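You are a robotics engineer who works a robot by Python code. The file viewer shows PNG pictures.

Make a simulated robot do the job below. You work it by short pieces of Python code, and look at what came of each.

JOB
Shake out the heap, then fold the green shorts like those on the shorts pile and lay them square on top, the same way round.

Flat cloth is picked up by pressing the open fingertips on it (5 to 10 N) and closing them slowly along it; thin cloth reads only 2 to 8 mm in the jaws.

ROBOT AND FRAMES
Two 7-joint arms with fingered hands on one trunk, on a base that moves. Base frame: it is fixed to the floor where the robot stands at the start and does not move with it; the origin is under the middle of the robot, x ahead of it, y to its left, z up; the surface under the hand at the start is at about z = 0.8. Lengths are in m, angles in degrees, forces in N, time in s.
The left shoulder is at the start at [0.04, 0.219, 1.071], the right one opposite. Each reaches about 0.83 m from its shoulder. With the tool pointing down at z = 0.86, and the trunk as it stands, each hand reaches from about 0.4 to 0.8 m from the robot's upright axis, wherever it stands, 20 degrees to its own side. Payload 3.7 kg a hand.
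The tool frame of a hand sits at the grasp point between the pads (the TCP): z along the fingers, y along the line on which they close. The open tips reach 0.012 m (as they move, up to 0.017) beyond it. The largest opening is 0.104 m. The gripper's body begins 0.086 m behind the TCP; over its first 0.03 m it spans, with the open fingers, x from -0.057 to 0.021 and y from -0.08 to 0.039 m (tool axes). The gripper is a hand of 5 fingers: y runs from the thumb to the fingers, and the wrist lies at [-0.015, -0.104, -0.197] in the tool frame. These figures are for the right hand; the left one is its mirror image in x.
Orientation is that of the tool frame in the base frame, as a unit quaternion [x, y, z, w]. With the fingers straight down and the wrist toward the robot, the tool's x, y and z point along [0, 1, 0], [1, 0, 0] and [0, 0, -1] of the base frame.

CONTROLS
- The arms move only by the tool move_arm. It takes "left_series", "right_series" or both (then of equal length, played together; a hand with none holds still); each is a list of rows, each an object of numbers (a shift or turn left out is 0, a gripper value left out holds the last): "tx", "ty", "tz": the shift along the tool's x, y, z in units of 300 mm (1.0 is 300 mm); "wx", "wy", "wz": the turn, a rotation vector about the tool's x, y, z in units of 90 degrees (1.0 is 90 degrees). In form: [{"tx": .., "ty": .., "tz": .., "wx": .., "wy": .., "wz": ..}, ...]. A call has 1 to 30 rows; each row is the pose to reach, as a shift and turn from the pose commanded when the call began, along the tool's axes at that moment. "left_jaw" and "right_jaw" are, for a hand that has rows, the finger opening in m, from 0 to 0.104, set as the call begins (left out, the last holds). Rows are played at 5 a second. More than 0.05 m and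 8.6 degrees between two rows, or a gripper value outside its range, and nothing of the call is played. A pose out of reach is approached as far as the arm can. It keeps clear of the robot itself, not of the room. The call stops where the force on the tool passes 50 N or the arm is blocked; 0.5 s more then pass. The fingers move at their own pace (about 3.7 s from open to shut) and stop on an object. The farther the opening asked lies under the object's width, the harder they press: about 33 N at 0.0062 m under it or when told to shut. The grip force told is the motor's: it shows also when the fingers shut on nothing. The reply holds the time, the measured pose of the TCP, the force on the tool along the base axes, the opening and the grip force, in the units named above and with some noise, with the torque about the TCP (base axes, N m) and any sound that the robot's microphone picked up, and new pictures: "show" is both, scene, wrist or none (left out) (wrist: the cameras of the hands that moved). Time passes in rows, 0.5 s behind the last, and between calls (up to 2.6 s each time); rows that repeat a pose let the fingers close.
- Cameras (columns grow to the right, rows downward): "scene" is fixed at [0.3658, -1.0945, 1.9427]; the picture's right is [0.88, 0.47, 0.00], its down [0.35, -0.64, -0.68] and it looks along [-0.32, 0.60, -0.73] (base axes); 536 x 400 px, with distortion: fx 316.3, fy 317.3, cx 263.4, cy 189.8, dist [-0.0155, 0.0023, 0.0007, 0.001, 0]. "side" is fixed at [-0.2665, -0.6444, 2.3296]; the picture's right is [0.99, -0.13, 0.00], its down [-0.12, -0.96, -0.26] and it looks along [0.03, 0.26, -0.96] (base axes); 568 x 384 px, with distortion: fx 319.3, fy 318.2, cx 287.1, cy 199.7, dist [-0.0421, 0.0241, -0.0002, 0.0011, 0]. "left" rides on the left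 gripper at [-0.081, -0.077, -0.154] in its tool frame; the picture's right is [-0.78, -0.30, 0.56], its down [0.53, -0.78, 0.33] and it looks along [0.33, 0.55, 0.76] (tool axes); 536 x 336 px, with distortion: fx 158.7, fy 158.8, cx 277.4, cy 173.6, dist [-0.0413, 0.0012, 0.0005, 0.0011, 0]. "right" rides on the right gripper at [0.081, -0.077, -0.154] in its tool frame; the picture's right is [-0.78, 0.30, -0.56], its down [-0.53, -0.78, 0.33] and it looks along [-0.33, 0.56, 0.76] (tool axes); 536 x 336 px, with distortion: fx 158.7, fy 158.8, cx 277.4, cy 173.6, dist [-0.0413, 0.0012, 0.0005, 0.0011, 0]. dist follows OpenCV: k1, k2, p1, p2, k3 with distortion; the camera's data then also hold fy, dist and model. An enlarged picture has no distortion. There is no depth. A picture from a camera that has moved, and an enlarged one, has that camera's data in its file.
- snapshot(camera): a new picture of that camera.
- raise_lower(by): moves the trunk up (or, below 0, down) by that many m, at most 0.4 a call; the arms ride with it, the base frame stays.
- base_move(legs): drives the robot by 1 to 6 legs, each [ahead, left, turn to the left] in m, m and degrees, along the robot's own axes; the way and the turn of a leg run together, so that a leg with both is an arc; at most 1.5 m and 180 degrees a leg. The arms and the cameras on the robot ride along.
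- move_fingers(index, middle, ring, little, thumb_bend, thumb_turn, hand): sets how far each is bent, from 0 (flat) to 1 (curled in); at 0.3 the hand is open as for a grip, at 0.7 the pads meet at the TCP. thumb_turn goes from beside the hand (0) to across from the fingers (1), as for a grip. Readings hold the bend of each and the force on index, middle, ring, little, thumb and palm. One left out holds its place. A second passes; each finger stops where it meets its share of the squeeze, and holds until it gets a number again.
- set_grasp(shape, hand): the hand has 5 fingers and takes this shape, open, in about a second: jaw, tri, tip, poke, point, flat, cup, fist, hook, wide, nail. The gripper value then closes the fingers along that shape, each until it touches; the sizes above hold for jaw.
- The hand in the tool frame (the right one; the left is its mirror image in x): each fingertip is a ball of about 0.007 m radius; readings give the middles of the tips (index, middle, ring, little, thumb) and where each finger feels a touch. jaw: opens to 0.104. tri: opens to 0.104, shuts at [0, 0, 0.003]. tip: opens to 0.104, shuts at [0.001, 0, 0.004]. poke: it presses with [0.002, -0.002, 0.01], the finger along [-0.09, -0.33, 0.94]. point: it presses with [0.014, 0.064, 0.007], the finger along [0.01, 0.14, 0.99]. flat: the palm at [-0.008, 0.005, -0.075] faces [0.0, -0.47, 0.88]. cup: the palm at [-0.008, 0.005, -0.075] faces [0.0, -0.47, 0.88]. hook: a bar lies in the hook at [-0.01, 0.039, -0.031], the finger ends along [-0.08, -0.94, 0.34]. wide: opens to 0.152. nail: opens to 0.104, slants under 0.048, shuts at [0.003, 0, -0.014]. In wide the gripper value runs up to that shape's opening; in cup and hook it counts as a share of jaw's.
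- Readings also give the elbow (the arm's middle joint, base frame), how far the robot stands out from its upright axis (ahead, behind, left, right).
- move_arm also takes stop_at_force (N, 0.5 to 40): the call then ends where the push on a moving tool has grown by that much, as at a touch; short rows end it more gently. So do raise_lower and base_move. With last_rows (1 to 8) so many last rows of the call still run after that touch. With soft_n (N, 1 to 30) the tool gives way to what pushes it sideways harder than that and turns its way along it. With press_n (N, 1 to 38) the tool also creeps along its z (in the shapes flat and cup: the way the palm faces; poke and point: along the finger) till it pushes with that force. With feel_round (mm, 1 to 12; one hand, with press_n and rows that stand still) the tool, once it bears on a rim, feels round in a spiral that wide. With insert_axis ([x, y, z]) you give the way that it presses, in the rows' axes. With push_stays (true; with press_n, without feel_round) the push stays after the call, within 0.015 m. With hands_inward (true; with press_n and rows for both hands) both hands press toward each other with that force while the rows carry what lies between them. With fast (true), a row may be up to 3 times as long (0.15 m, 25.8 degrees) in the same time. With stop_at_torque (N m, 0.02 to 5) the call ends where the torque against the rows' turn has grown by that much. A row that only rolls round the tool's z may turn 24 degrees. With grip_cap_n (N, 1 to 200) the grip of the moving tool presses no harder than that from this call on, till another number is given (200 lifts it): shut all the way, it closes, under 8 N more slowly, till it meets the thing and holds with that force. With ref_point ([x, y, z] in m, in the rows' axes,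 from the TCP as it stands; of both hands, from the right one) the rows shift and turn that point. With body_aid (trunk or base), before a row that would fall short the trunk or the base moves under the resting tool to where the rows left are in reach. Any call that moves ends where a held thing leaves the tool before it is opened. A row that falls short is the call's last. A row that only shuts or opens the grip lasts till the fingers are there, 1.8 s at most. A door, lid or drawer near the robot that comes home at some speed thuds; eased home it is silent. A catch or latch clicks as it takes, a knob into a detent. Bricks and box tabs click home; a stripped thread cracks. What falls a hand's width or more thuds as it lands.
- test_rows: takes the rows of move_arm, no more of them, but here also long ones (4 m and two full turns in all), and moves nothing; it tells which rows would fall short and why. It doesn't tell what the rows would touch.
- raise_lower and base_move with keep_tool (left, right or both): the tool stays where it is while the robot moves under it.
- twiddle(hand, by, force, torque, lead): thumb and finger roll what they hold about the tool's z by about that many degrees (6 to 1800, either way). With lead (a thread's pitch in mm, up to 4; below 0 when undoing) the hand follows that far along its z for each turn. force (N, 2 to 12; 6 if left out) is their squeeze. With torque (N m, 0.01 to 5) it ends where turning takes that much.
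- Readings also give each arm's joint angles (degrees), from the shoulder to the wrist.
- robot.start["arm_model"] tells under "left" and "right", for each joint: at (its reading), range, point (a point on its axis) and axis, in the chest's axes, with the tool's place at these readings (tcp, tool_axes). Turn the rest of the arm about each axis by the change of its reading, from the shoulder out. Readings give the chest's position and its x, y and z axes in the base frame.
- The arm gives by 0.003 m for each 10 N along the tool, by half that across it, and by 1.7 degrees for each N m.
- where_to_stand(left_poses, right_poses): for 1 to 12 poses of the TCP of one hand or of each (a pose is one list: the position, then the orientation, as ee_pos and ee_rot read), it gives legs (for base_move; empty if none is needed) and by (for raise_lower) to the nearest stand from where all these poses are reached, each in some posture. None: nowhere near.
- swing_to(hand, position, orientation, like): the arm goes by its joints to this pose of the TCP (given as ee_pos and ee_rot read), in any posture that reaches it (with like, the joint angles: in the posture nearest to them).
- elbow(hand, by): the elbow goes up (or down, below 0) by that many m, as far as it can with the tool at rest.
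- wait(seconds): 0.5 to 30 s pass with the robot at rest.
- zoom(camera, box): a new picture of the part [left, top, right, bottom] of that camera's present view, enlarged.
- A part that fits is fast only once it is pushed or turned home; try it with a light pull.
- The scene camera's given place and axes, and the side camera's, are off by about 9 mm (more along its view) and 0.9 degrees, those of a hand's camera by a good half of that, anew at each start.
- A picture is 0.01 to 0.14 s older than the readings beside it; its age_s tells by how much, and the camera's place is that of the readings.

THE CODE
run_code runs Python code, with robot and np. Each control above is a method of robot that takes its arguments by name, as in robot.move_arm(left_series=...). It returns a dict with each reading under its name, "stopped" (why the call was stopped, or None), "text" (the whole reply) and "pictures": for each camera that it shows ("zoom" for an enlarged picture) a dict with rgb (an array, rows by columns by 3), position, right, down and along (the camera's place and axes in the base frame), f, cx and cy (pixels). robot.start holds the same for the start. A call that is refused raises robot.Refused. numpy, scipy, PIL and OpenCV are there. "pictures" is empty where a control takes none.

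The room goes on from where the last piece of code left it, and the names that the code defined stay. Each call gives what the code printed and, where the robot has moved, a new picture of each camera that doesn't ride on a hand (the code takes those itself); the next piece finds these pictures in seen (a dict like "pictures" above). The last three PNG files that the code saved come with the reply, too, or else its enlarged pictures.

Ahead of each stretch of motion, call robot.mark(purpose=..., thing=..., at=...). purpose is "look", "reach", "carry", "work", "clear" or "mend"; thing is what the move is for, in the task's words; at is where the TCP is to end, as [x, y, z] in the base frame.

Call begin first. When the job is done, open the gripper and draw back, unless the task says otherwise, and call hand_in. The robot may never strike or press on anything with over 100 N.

Request:
begin()

```text
The code runs in /workdir/runs/start0.
time: 0.0
left_ee_pos: [0.4622, 0.3128, 1.0643]
left_ee_rot: [0.708, 0.707, -0.006, -0.002]
left_force: [0.0, 0.0, 0.0]
left_torque: [0.0, 0.0, 0.0]
left_grip_width: 0.1036
left_gripper_force: 0.1
left_shape: jaw
left_bend: [0.3, 0.3, 0.3, 0.3, 0.3, 0.97]
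left_finger forces: [0.0, 0.0, 0.0, 0.1, 0.0, 0.0]
left_fingertips: [[-0.0061, 0.0581, 0.0024], [0.0107, 0.0588, 0.0039], [0.0281, 0.0608, 0.0002], [0.0424, 0.0577, -0.0185], [0.0004, -0.0594, 0.0023]]
left_joint angles: [94.7, 64.6, -56.8, 109.0, 79.0, -97.8, 39.9]
left_elbow: [0.1901, 0.4979, 1.094]
right_ee_pos: [0.5502, -0.1239, 1.0833]
right_ee_rot: [0.708, 0.706, -0.004, 0.0]
right_force: [0.0, 0.0, 0.0]
right_torque: [0.0, 0.0, 0.0]
right_grip_width: 0.1036
right_gripper_force: 0.2
right_shape: jaw
right_bend: [0.3, 0.3, 0.3, 0.3, 0.3, 0.97]
right_finger forces: [0.0, 0.0, 0.1, 0.0, 0.0, 0.0]
right_fingertips: [[0.0055, 0.0574, 0.0031], [-0.0115, 0.0593, 0.0036], [-0.0285, 0.0589, -0.0005], [-0.0427, 0.057, -0.0188], [0.0004, -0.0582, 0.0018]]
right_joint angles: [104.0, 30.3, -69.9, 89.0, -110.1, 97.6, -126.1]
right_elbow: [0.313, -0.363, 1.1462]
trunk travel left (down, up): [-0.308, 0.163]
robot x, y, heading: [0.0006, -0.0022, 0.1]
stands out: [0.62, 0.4, 0.58, 0.44]
chest position: [0.0022, 0.001, 1.0702]
chest axes: [[1.0, 0.0, -0.0018], [0.0, 1.0, -0.001], [0.0018, 0.001, 1.0]]
at 0 s; pictures: scene, side
```

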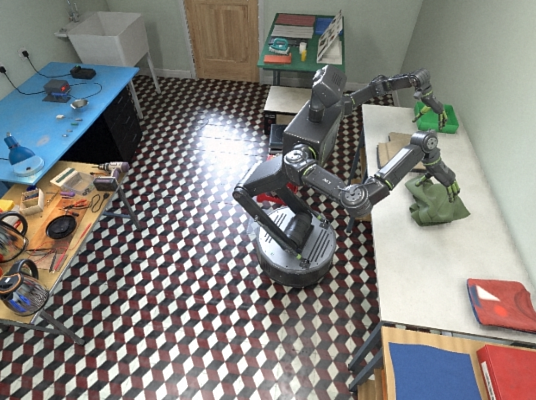

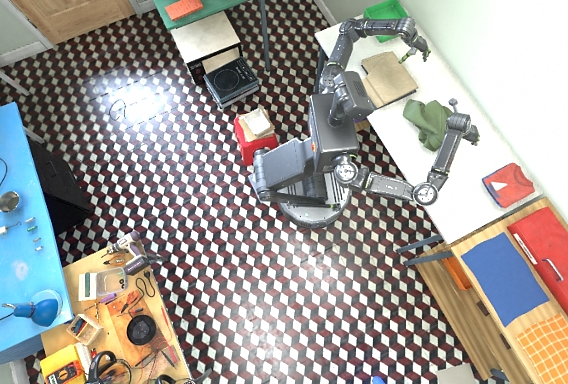

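```python
from PIL import Image
import cv2, os
print(robot.start.keys())
def save(p,name,scale=1):
    im=Image.fromarray(np.asarray(p['rgb']).astype(np.uint8))
    if scale!=1: im=im.resize((int(im.width*scale),int(im.height*scale)),Image.LANCZOS)
    im.save(name)
z1=robot.zoom(camera='scene',box=[350,90,536,240])['pictures']['zoom']
z2=robot.zoom(camera='side',box=[340,20,490,160])['pictures']['zoom']
print({k:(v if k!='rgb' else v.shape) for k,v in z1.items()})
print({k:(v if k!='rgb' else v.shape) for k,v in z2.items()})
save(z1,'a.png');save(z2,'b.png')
```

```text
dict_keys(['stopped', 'text', 'time', 'left_ee_pos', 'left_ee_rot', 'left_force', 'left_torque', 'left_grip_width', 'left_gripper_force', 'left_shape', 'left_bend', 'left_finger forces', 'left_fingertips', 'left_joint angles', 'left_elbow', 'right_ee_pos', 'right_ee_rot', 'right_force', 'right_torque', 'right_grip_width', 'right_gripper_force', 'right_shape', 'right_bend', 'right_finger forces', 'right_fingertips', 'right_joint angles', 'right_elbow', 'trunk travel left (down, up)', 'robot x, y, heading', 'stands out', 'chest position', 'chest axes', 'pictures', 'arm_model'])
{'position': array([ 0.3658, -1.0945,  1.9427]), 'right': array([0.88 , 0.475, 0.   ]), 'down': array([ 0.3473, -0.6433, -0.6823]), 'along': array([-0.3241,  0.6004, -0.7311]), 'f': 828.9, 'cx': -206.1, 'cy': 263.8, 'age_s': 0.041, 'rgb': (396, 536, 3)}
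{'position': array([-0.2665, -0.6444,  2.3296]), 'right': array([ 0.992 , -0.1259,  0.    ]), 'down': array([-0.1214, -0.9567, -0.2646]), 'along': array([ 0.0333,  0.2624, -0.9644]), 'f': 852.7, 'cx': -61.8, 'cy': 489.4, 'age_s': 0.044, 'rgb': (383, 568, 3)}
at 0 s; pictures: a.png, b.png
```

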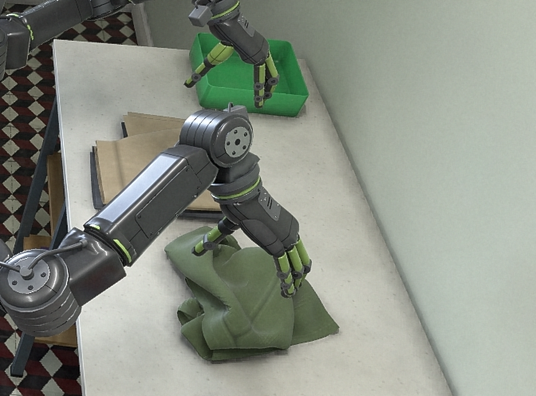

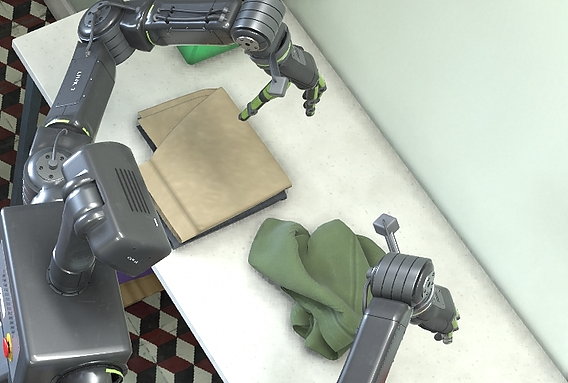

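```python
z3=robot.zoom(camera='side',box=[350,40,430,120])['pictures']['zoom']
L=robot.snapshot(camera='left')['pictures']['left']
R=robot.snapshot(camera='right')['pictures']['right']
save(z3,'a.png',2);save(L,'b.png',2);save(R,'c.png',2)
for p in (z3,L,R):print({k:(v if k!='rgb' else v.shape) for k,v in p.items()})
print(robot.start['arm_model'])
```

```text
{'position': array([-0.2665, -0.6444,  2.3296]), 'right': array([ 0.992 , -0.1259,  0.    ]), 'down': array([-0.1214, -0.9567, -0.2646]), 'along': array([ 0.0333,  0.2624, -0.9644]), 'f': 1488.4, 'cx': -200.4, 'cy': 757.0, 'age_s': 0.044, 'rgb': (383, 568, 3)}
{'position': array([0.3878, 0.2339, 1.2213]), 'right': array([-0.3024, -0.7798, -0.5482]), 'down': array([-0.781 ,  0.5323, -0.3264]), 'along': array([ 0.5463,  0.3295, -0.77  ]), 'f': 158.7, 'cx': 277.4, 'cy': 173.6, 'fy': 158.8, 'dist': array([-0.0413,  0.0012,  0.0005,  0.0011,  0.    ]), 'model': 'radial', 'age_s': 0.054, 'rgb': (336, 536, 3)}
{'position': array([ 0.4749, -0.0416,  1.2375]), 'right': array([ 0.2966, -0.7729,  0.561 ]), 'down': array([-0.78  , -0.535 , -0.3247]), 'along': array([ 0.551 , -0.3412, -0.7616]), 'f': 158.7, 'cx': 277.4, 'cy': 173.6, 'fy': 158.8, 'dist': array([-0.0413,  0.0012,  0.0005,  0.0011,  0.    ]), 'model': 'radial', 'age_s': 0.021, 'rgb': (336, 536, 3)}
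{'left': {'at': [94.75, 64.56, -56.77, 108.97, 79.03, -97.84, 39.87], 'range': [[-66.0, 170.0], [-23.0, 147.0], [-147.0, 147.0], [2.0, 144.0], [-164.0, 164.0], [-115.0, 115.0], [-172.0, 172.0]], 'point': [[0.0381, 0.1496, 0.0008], [0.0381, 0.2181, 0.0009], [0.0788, 0.304, 0.0044], [0.188, 0.4973, 0.0249], [0.2502, 0.4527, 0.0824], [0.3555, 0.3265, 0.1948], [0.3882, 0.3263, 0.1506]], 'axis': [[0.0, -1.0, -0.001], [-0.0846, -0.001, 0.9964], [-0.428, -0.903, -0.0372], [0.5639, -0.2347, -0.7918], [-0.5288, 0.6339, -0.5644], [-0.5155, -0.7681, -0.3798], [-0.5958, 0.0028, 0.8031]], 'slides': [False, False, False, False, False, False, False], 'tcp': [0.4584, 0.3108, -0.0032], 'tool_axes': [[0.0008, 1.0, -0.0029], [1.0, -0.0009, -0.0075], [-0.0075, -0.0029, -1.0]]}, 'right': {'at': [103.98, 30.33, -69.89, 89.02, -110.11, 97.57, -126.07], 'range': [[-66.0, 170.0], [-23.0, 147.0], [-147.0, 147.0], [2.0, 144.0], [-164.0, 164.0], [-115.0, 115.0], [-172.0, 172.0]], 'point': [[0.0381, -0.1516, 0.0005], [0.0381, -0.2202, 0.0004], [0.1177, -0.2682, 0.0204], [0.3111, -0.3642, 0.0759], [0.3643, -0.2995, 0.1224], [0.4421, -0.1399, 0.2127], [0.4751, -0.1402, 0.1687]], 'axis': [[0.0, -1.0, -0.001], [0.2434, 0.0009, -0.9699], [0.8372, -0.5051, 0.2096], [-0.397, -0.2976, 0.8682], [0.3904, 0.8014, 0.4532], [-0.6435, 0.5896, -0.4881], [0.6012, -0.0055, -0.7991]], 'slides': [False, False, False, False, False, False, False], 'tcp': [0.5464, -0.1261, 0.0153], 'tool_axes': [[0.0041, 1.0, -0.0037], [1.0, -0.0041, -0.0008], [-0.0008, -0.0037, -1.0]]}}
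at 0 s; pictures: a.png, b.png, c.png
```

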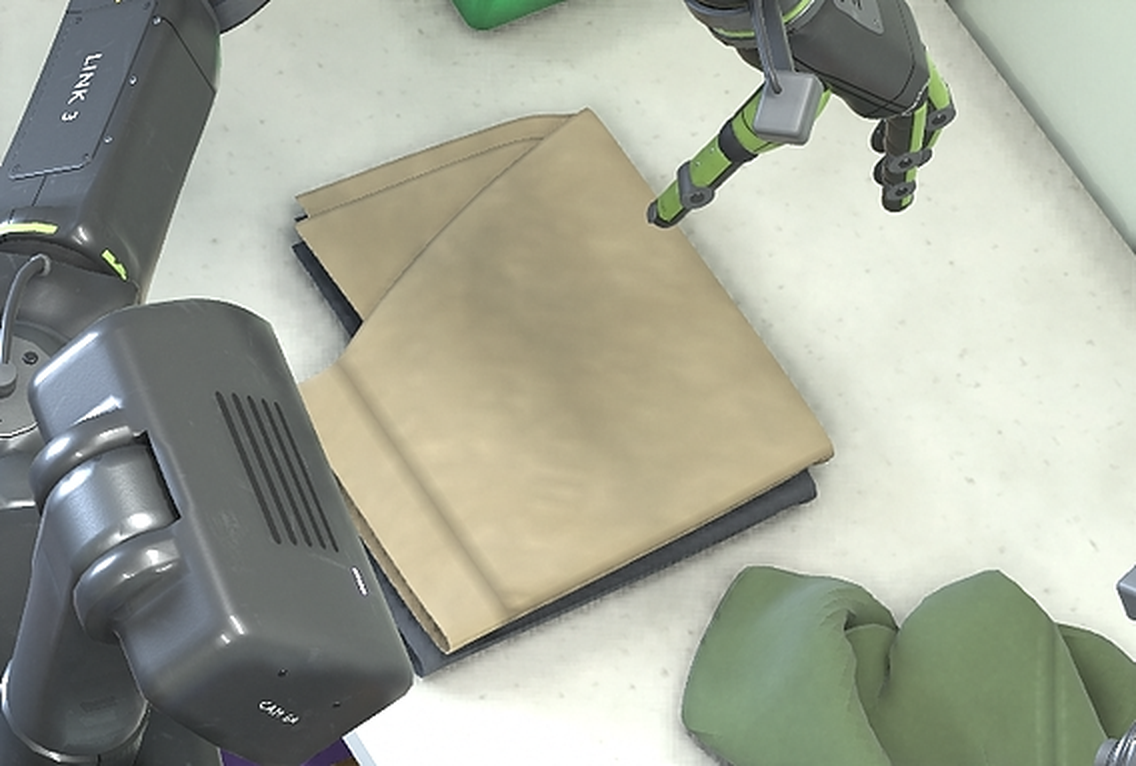

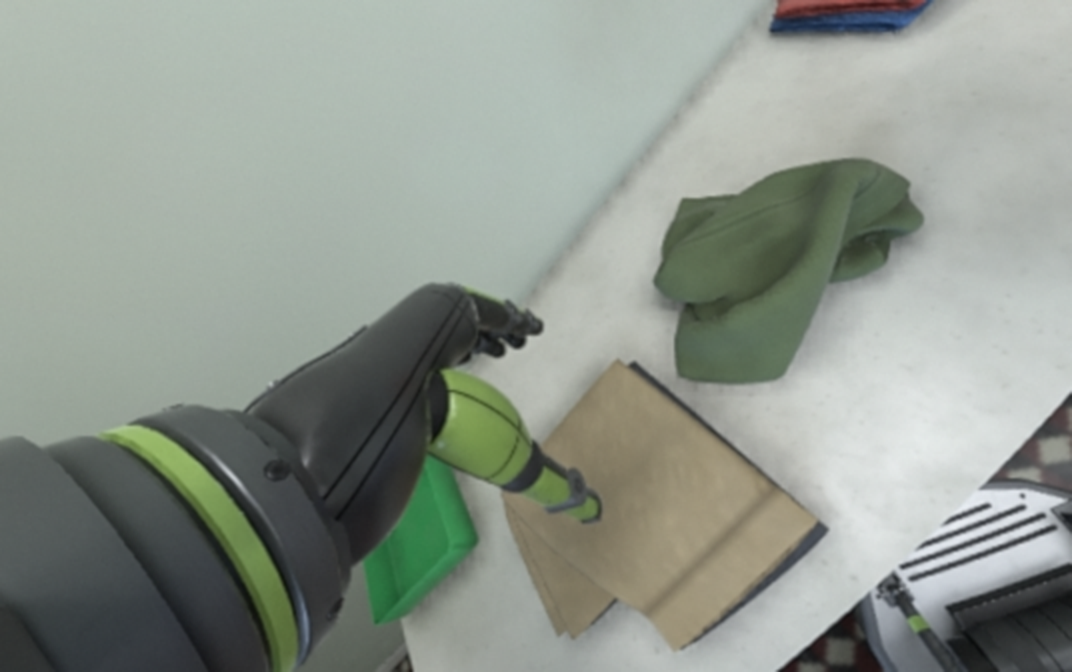

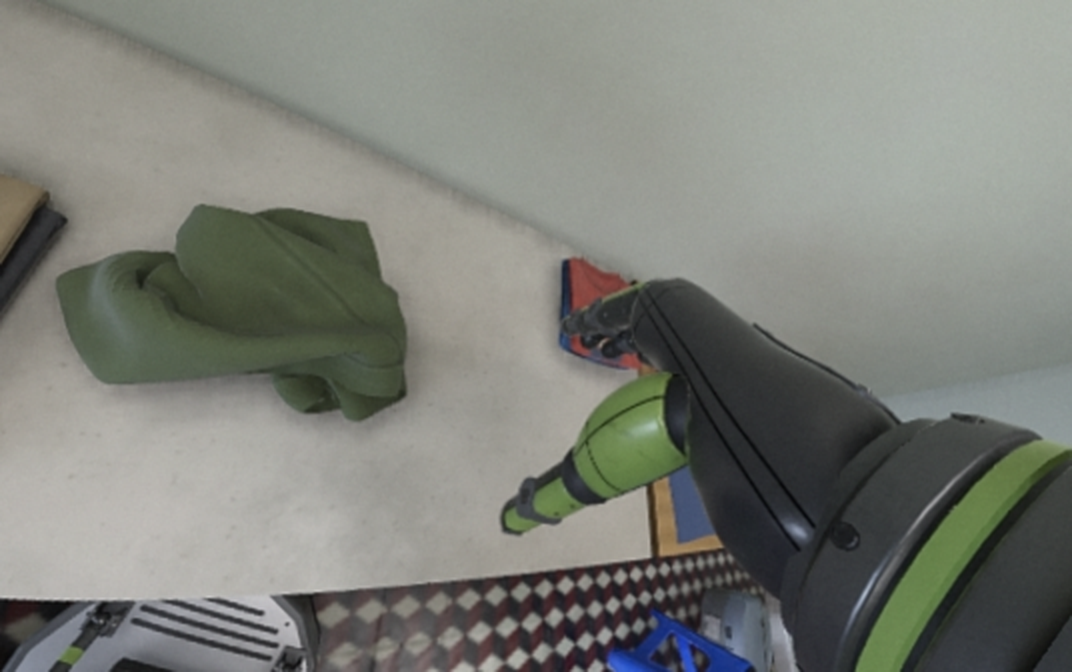

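```python
def proj(p,P):
    P=np.asarray(P,float); d=P-p['position']
    x=d@p['right'];y=d@p['down'];z=d@p['along']
    x=x/z;y=y/z
    if 'dist' in p and p['dist'] is not None:
        k1,k2,p1,p2,k3=p['dist'];r2=x*x+y*y
        c=1+k1*r2+k2*r2**2+k3*r2**3
        x,y=x*c+2*p1*x*y+p2*(r2+2*x*x),y*c+p1*(r2+2*y*y)+2*p2*x*y
    u=p['f']*x+p['cx'];v=p.get('fy',p['f'])*y+p['cy']
    u=np.where(z>0.01,u,-1e4)
    return np.stack([u,v],-1)
def ray(p,uv):
    K=np.array([[p['f'],0,p['cx']],[0,p.get('fy',p['f']),p['cy']],[0,0,1]])
    d=np.array(p['dist'],float) if 'dist' in p else np.zeros(5)
    xy=cv2.undistortPointsIter(np.array([[uv]],float),K,d,None,None,(3,100,1e-9))[0,0]
    r=xy[0]*p['right']+xy[1]*p['down']+p['along']
    return r/np.linalg.norm(r)
def hit(p,uv,z=0.8):
    r=ray(p,uv);return p['position']+r*(z-p['position'][2])/r[2]
def tri(*obs):
    A=np.zeros((3,3));b=np.zeros(3)
    for p,uv in obs:
        r=ray(p,uv);M=np.eye(3)-np.outer(r,r);A+=M;b+=M@p['position']
    X=np.linalg.solve(A,b)
    res=[np.linalg.norm(np.cross(X-p['position'],ray(p,uv))) for p,uv in obs]
    return X.round(4),np.round(res,4)
def ortho(p,x0,x1,y0,y1,z=0.8,s=1000,grid=0.05):
    # picture: up = +x, left = +y
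    H=int((x1-x0)*s);W=int((y1-y0)*s)
    X,Y=np.meshgrid(x1-np.arange(H)/s,y1-np.arange(W)/s,indexing='ij')
    uv=proj(p,np.stack([X,Y,np.full_like(X,z)],-1)).astype(np.float32)
    im=cv2.remap(np.asarray(p['rgb']).astype(np.uint8),uv[...,0],uv[...,1],cv2.INTER_CUBIC)
    im=np.ascontiguousarray(im)
    if grid:
        ov=im.copy()
        for x in np.arange(np.ceil(x0/grid)*grid,x1,grid):
            r=int(round((x1-x)*s));cv2.line(ov,(0,r),(W,r),(255,255,0),1);cv2.putText(im,f'{x:.2f}',(2,r-2),0,0.4,(255,0,0),1);cv2.putText(ov,f'{x:.2f}',(2,r-2),0,0.4,(255,0,0),1)
        for y in np.arange(np.ceil(y0/grid)*grid,y1,grid):
            c=int(round((y1-y)*s));cv2.line(ov,(c,0),(c,H),(255,255,0),1);cv2.putText(im,f'{y:.2f}',(c+2,12),0,0.4,(255,0,0),1);cv2.putText(ov,f'{y:.2f}',(c+2,12),0,0.4,(255,0,0),1)
        im=cv2.addWeighted(im,0.75,ov,0.25,0)
    return im
S0=robot.start['pictures']
print(S0.keys(), S0['side'].keys())
zz=robot.zoom(camera='side',box=[300,0,568,260])['pictures']['zoom']
Image.fromarray(ortho(zz,0.0,1.1,-0.9,0.8,s=700,grid=0.1)).save('a.png')
Image.fromarray(ortho(L,0.1,0.9,-0.4,0.7,s=1000,grid=0.1)).save('b.png')
Image.fromarray(ortho(R,0.1,0.9,-0.8,0.4,s=1000,grid=0.1)).save('c.png')
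```

```text
dict_keys(['scene', 'right', 'left', 'side']) dict_keys(['position', 'right', 'down', 'along', 'f', 'cx', 'cy', 'fy', 'dist', 'model', 'age_s', 'rgb'])
at 0 s; pictures: a.png, b.png, c.png
```

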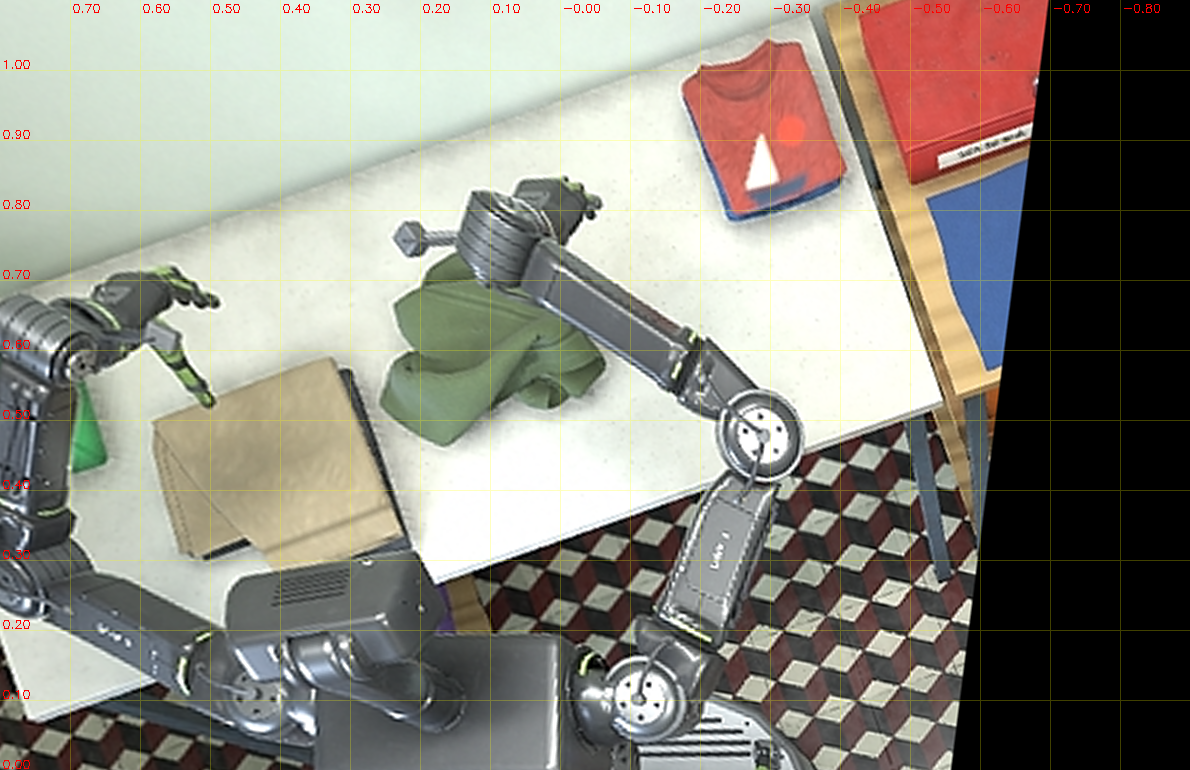

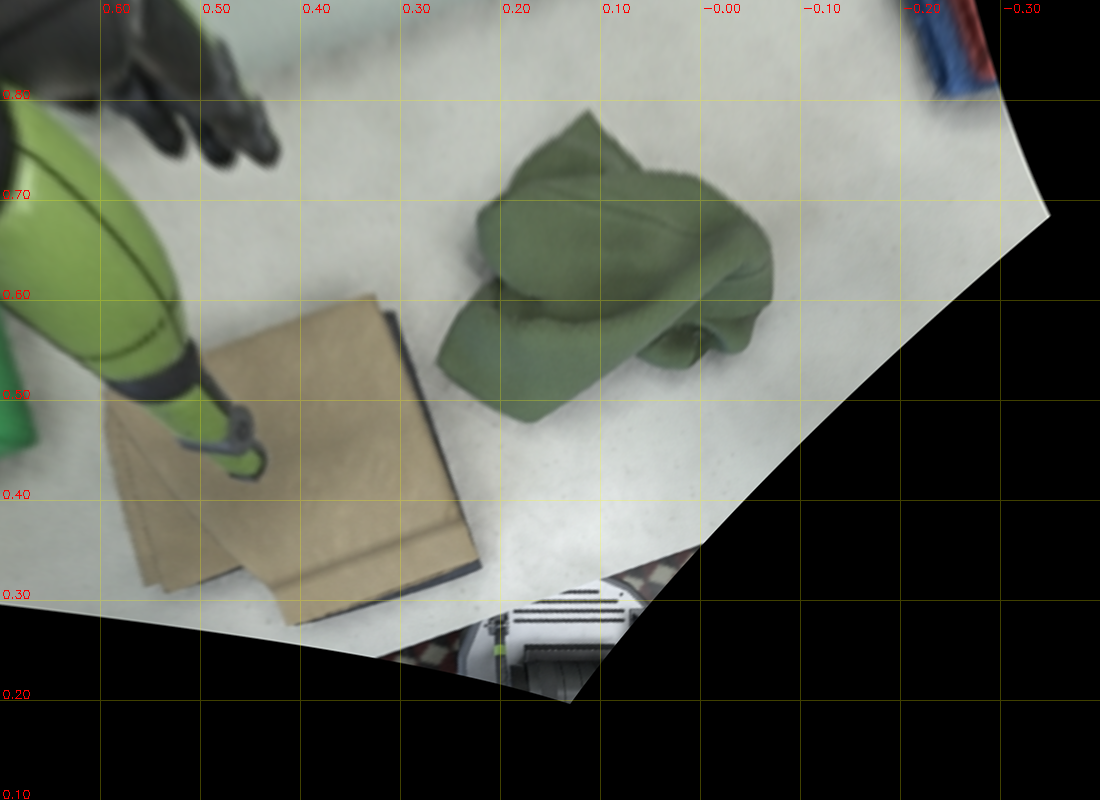

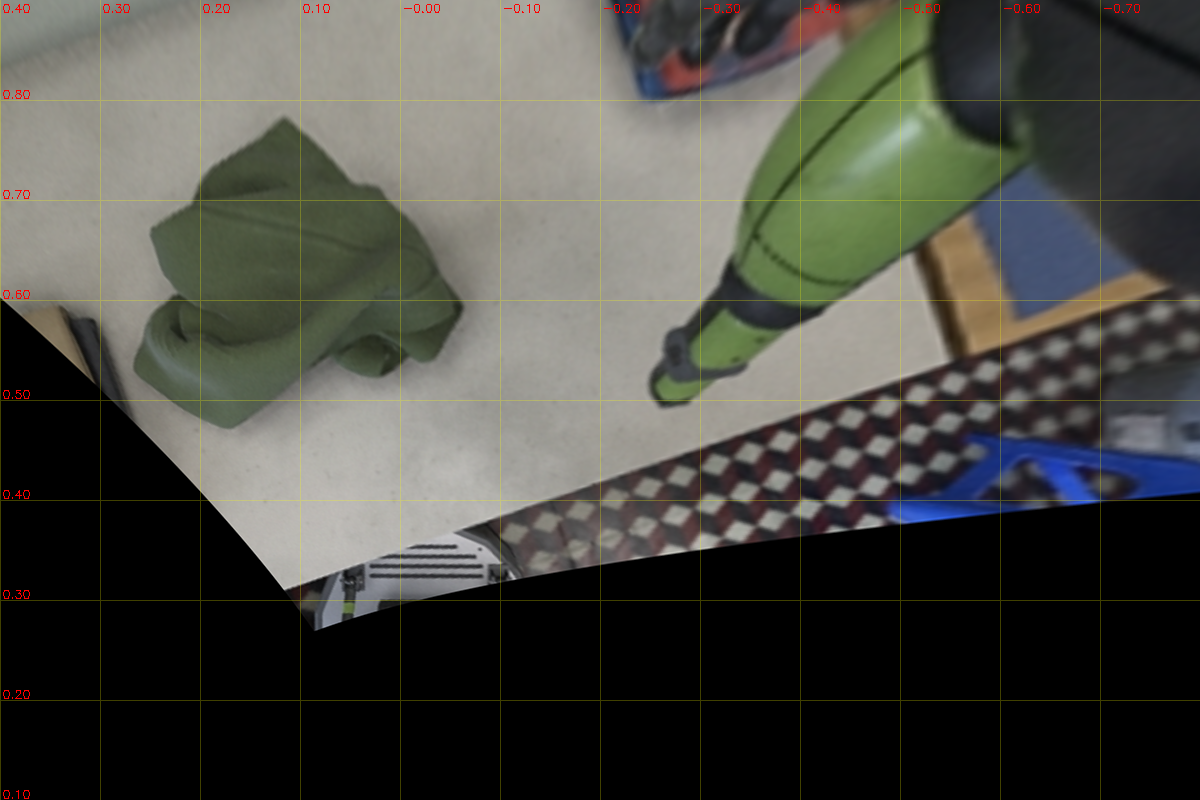

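```python
h1=robot.zoom(camera='side',box=[395,85,465,160])['pictures']['zoom']
h2=robot.zoom(camera='scene',box=[395,160,485,235])['pictures']['zoom']
h3=robot.zoom(camera='right',box=[15,85,225,225])['pictures']['zoom']
save(h1,'a.png',2);save(h2,'b.png',2);save(h3,'c.png',2)
```

```text
at 0 s; pictures: a.png, b.png, c.png
```

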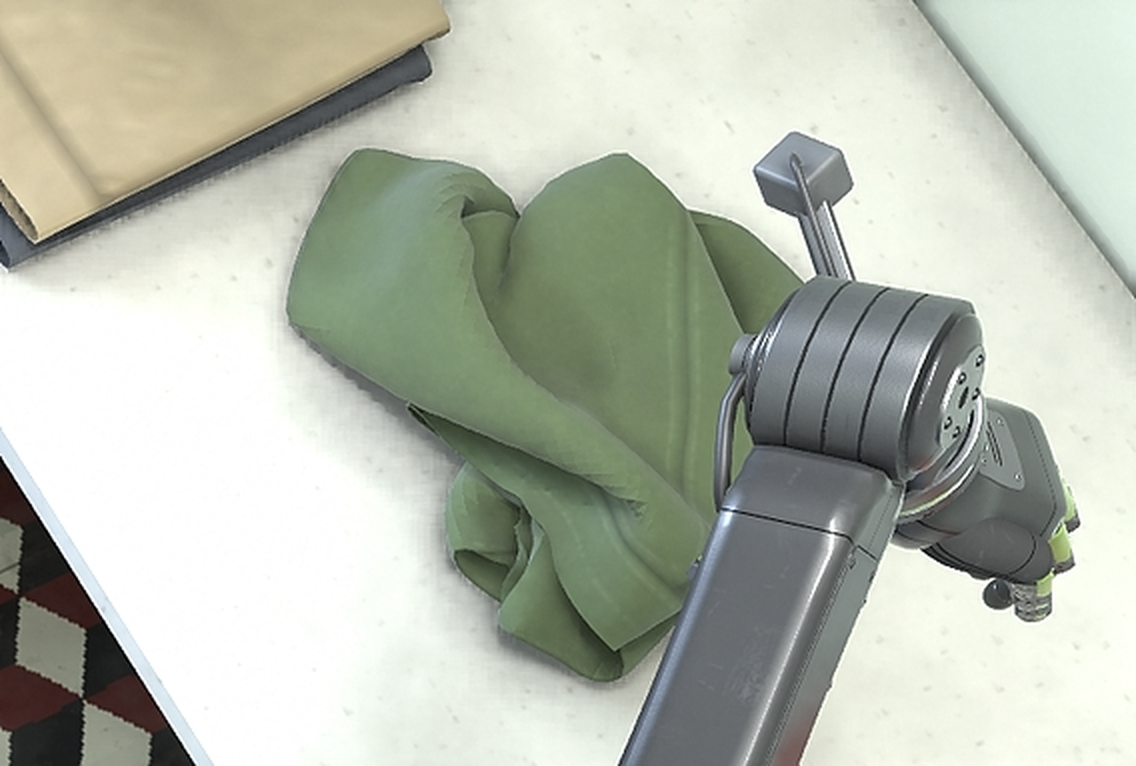

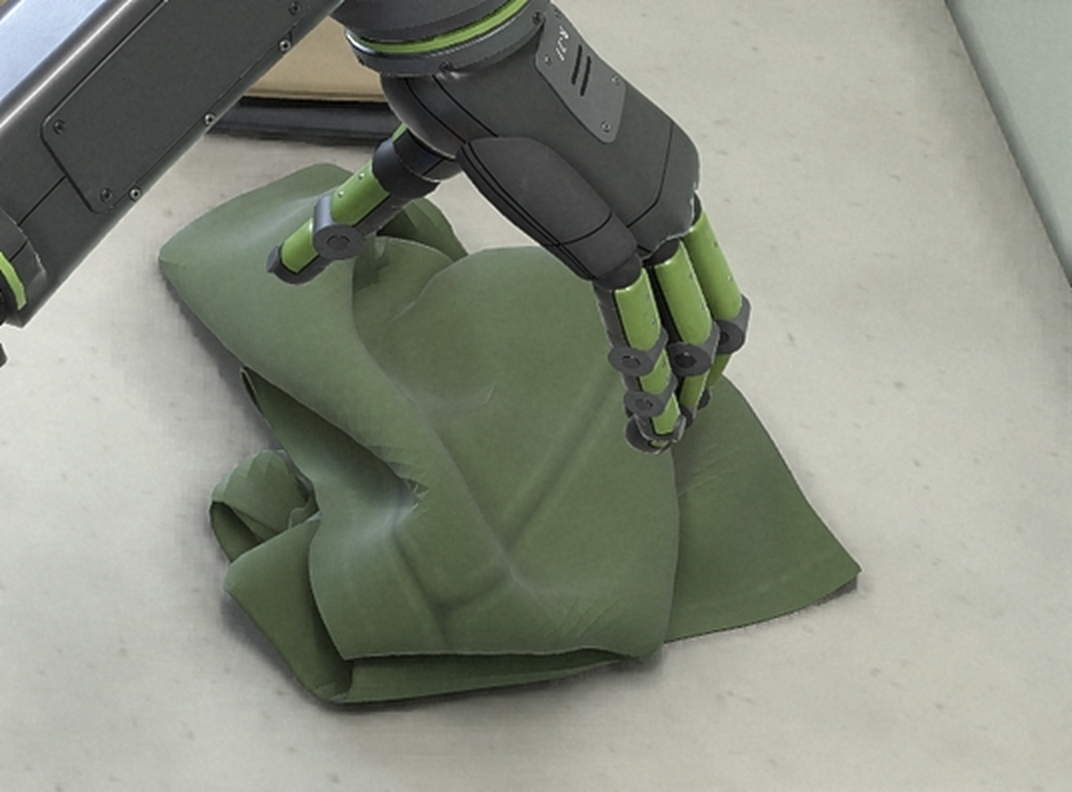

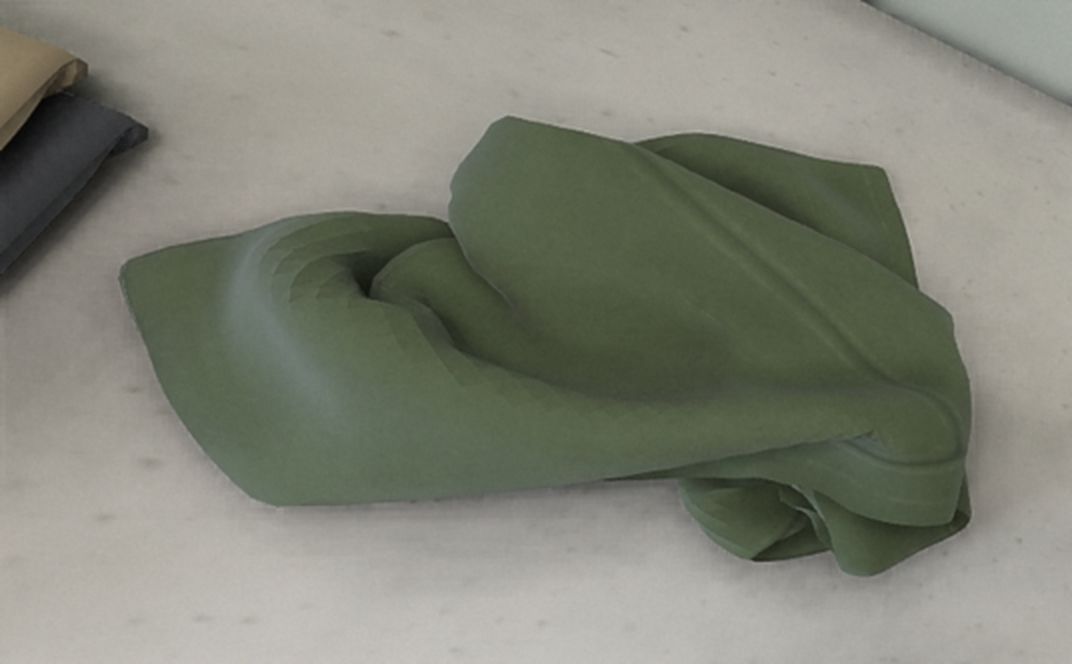

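```python
h4=robot.zoom(camera='left',box=[315,65,475,200])['pictures']['zoom']
h5=robot.zoom(camera='left',box=[235,170,425,335])['pictures']['zoom']
h6=robot.zoom(camera='scene',box=[365,115,445,185])['pictures']['zoom']
save(h4,'a.png',2);save(h5,'b.png',2);save(h6,'c.png',2)
```

```text
at 0 s; pictures: a.png, b.png, c.png
```

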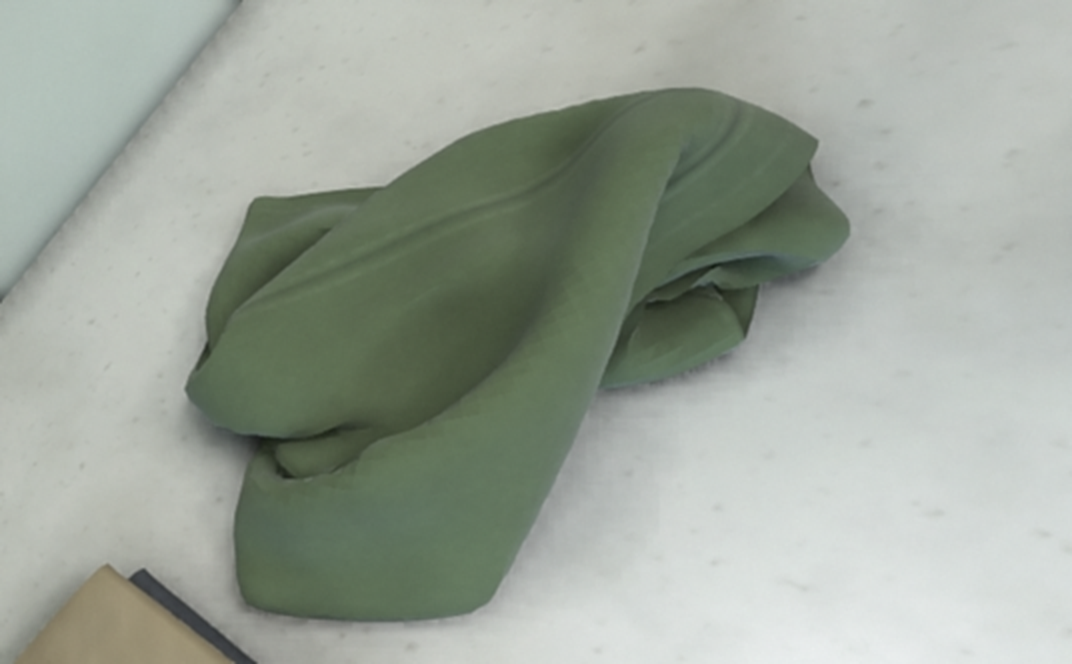

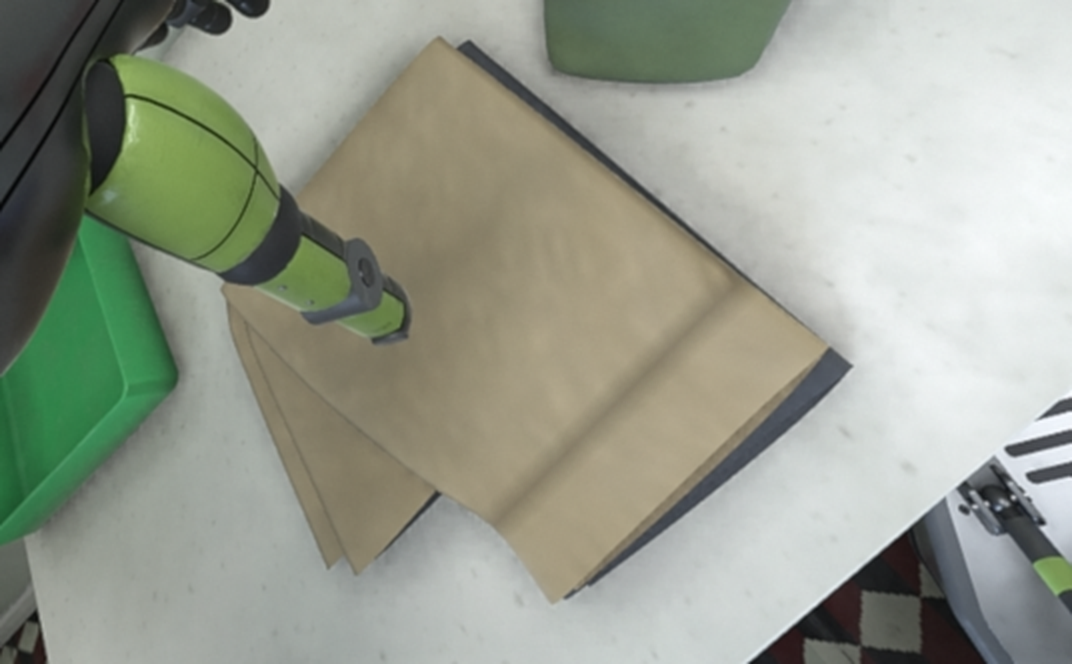

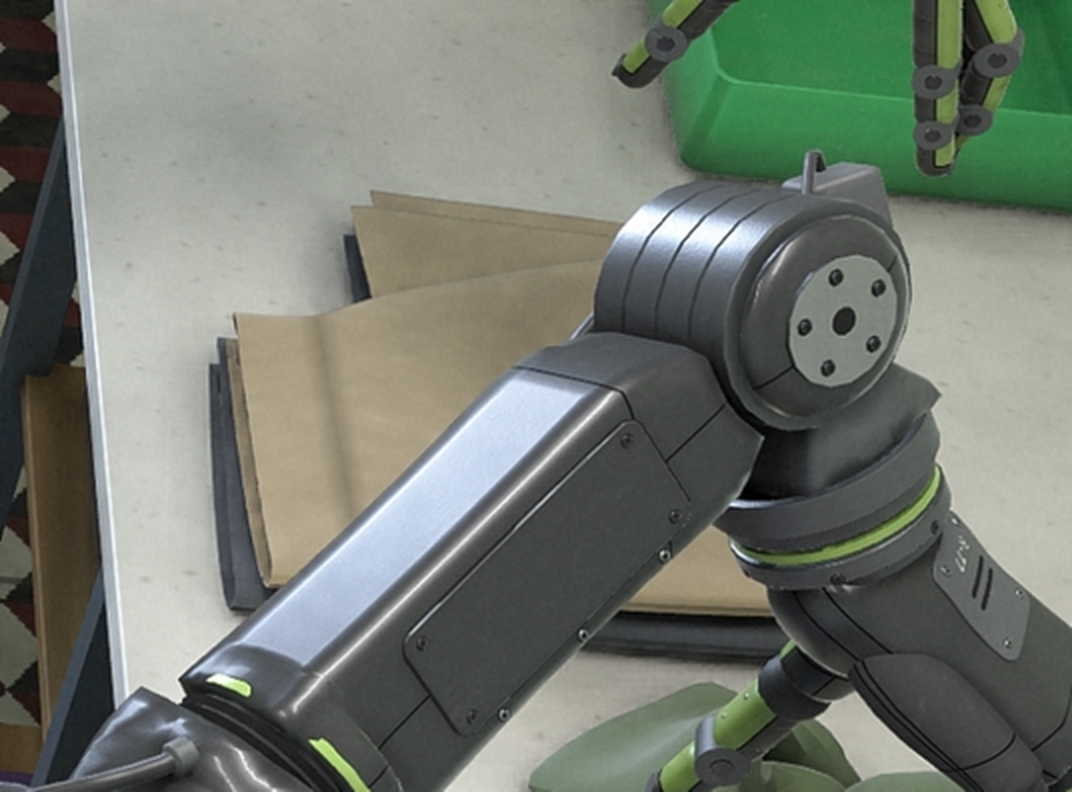

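```python
def H(u,v): return ((u-0.5)/2,(v-0.5)/2)
print('C1',tri((h1,H(615,650)),(h2,H(343,657)),(h3,H(955,520)),(h4,H(818,145))))
print('C1 LR',tri((h3,H(955,520)),(h4,H(818,145))))
print('hem corner',tri((h2,H(860,570)),(h3,H(882,168)),(h4,H(253,198))))
print('hem corner LR',tri((h3,H(882,168)),(h4,H(253,198))))
print('sharp pt',tri((h1,H(410,408)),(h2,H(245,368)),(h3,H(603,480))))
print('tan far right',tri((z3,H(833,455)),(h5,H(440,37)),(h3,H(85,65))))
print('tan waist right',tri((z3,H(447,652)),(h5,H(828,347)),(h6,H(272,586))))
print('tan waist left',tri((h5,H(555,602)),(h6,H(234,314))))
print('tan leg1',tri((z3,H(297,228)),(h5,H(357,574)),(h6,H(352,207))))
print('tan leg2',tri((z3,H(297,198)),(h5,H(329,569)),(h6,H(371,191))))
print('tan far left',tri((z3,H(588,109)),(h5,H(222,285))))
print('dark near right',tri((z3,H(420,676)),(h5,H(853,366)),(h6,H(228,608))))
def enh(p,name,s=2):
    g=np.asarray(p['rgb']).astype(np.float32)[...,1]
    g=cv2.resize(g,None,fx=s,fy=s,interpolation=cv2.INTER_CUBIC)
    a=cv2.GaussianBlur(g,(0,0),1.5);b=cv2.GaussianBlur(g,(0,0),12)
    o=np.clip(128+(a-b)*9+(b-110)*0.7,0,255).astype(np.uint8)
    Image.fromarray(o).save(name)
h7=robot.zoom(camera='right',box=[120,95,215,215])['pictures']['zoom']
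enh(h2,'a.png');enh(h1,'b.png');enh(h4,'c.png')
```

```text
C1 (array([ 0.5758, -0.0503,  0.8396]), array([0.0149, 0.0146, 0.0063, 0.0078]))
C1 LR (array([ 0.5856, -0.0561,  0.8188]), array([0.0005, 0.0005]))
hem corner (array([0.7614, 0.1159, 0.8333]), array([0.0088, 0.0122, 0.0067]))
hem corner LR (array([0.7821, 0.1141, 0.8045]), array([0.0019, 0.0019]))
sharp pt (array([0.507 , 0.0807, 0.8563]), array([0.0184, 0.0123, 0.016 ]))
tan far right (array([0.5891, 0.3204, 0.8146]), array([0.0071, 0.0056, 0.0029]))
tan waist right (array([0.3356, 0.22  , 0.8382]), array([0.0182, 0.0102, 0.0149]))
tan waist left (array([0.2808, 0.3868, 0.8657]), array([0.0103, 0.0103]))
tan leg1 (array([0.3024, 0.4983, 0.8507]), array([0.0185, 0.0129, 0.0164]))
tan leg2 (array([0.3072, 0.5193, 0.8486]), array([0.0181, 0.013 , 0.0163]))
tan far left (array([0.5127, 0.6055, 0.7785]), array([0.0061, 0.0061]))
dark near right (array([0.323 , 0.2156, 0.8219]), array([0.0176, 0.0115, 0.0152]))
at 0 s; pictures: a.png, b.png, c.png
```

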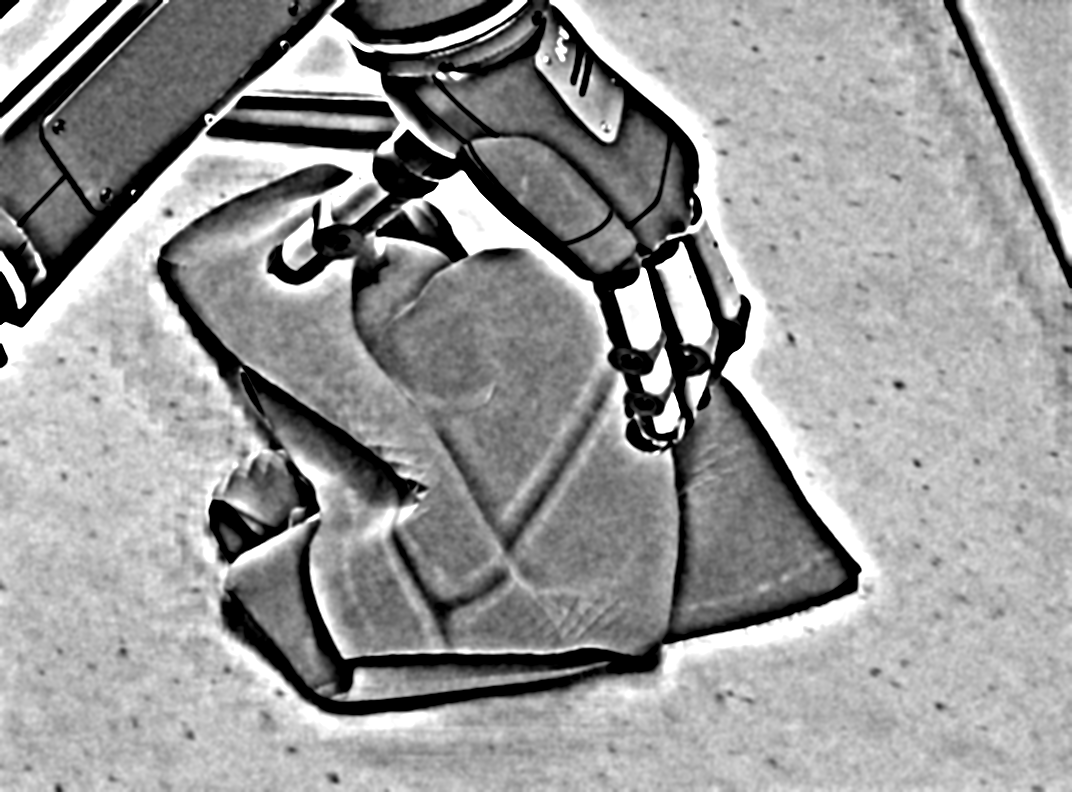

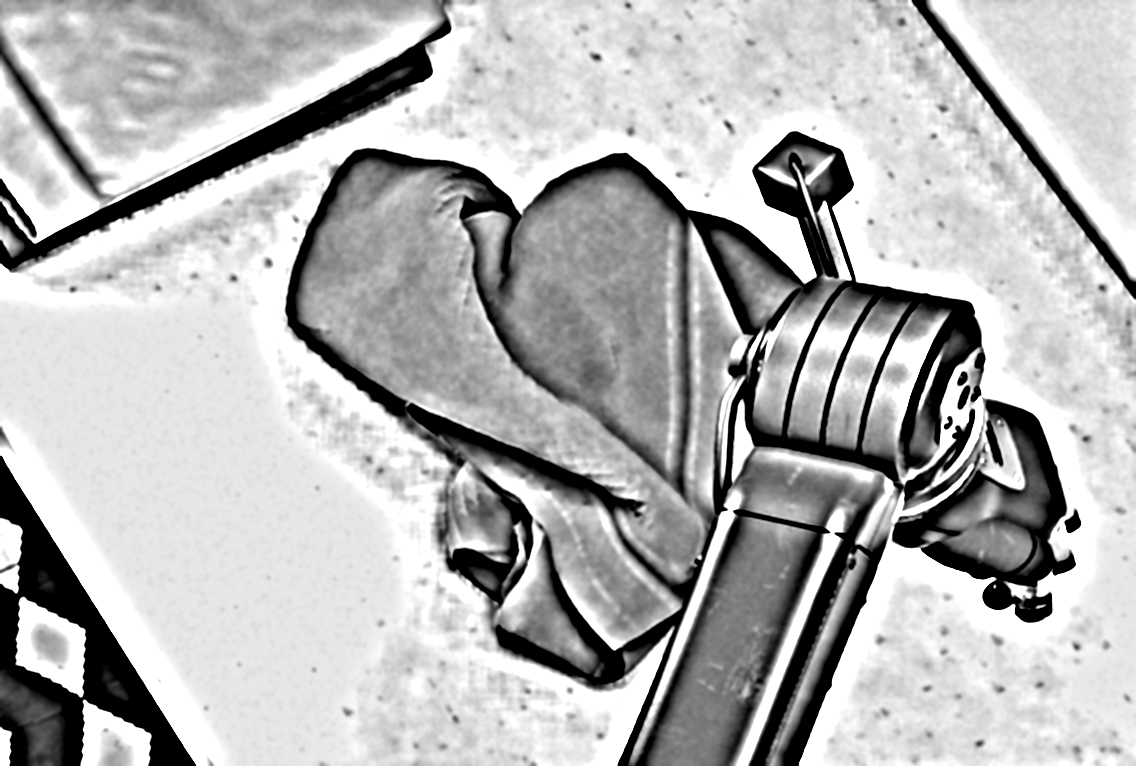

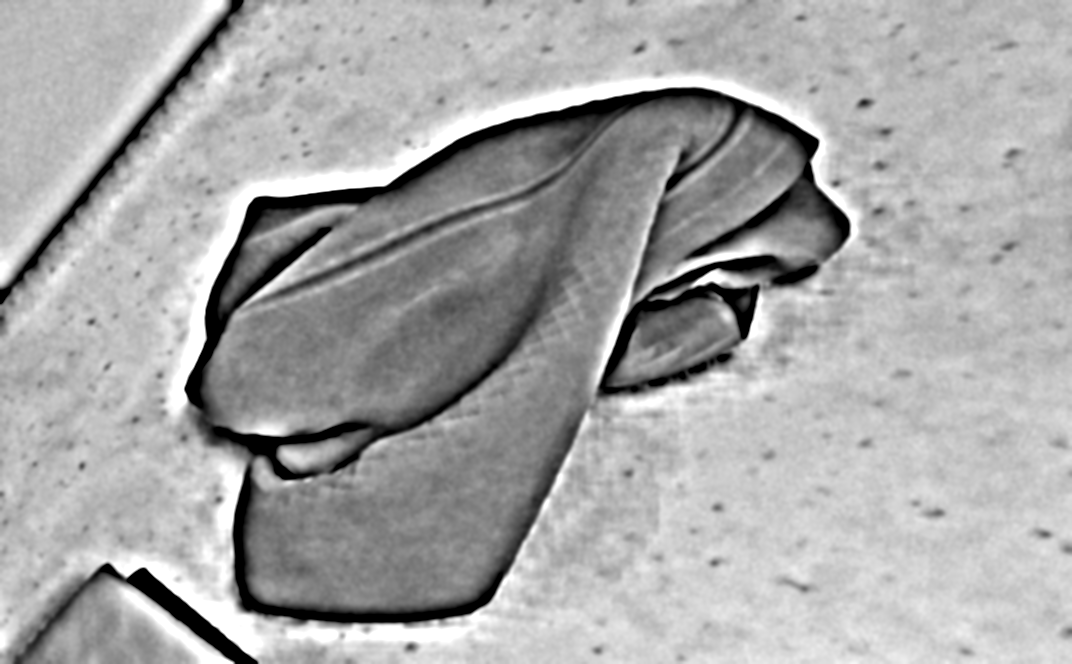

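```python
h8=robot.zoom(camera='scene',box=[400,192,460,234])['pictures']['zoom']
h9=robot.zoom(camera='right',box=[125,155,215,215])['pictures']['zoom']
h10=robot.zoom(camera='left',box=[385,70,475,135])['pictures']['zoom']
def gam(p,name,s=2,lo=20,hi=170):
    a=np.asarray(p['rgb']).astype(np.float32)
    a=np.clip((a-lo)/(hi-lo),0,1)**0.8*255
    im=Image.fromarray(a.astype(np.uint8));im=im.resize((im.width*s,im.height*s),Image.LANCZOS);im.save(name)
gam(h8,'a.png');gam(h9,'b.png',hi=140);gam(h10,'c.png')
```

```text
at 0 s; pictures: a.png, b.png, c.png
```

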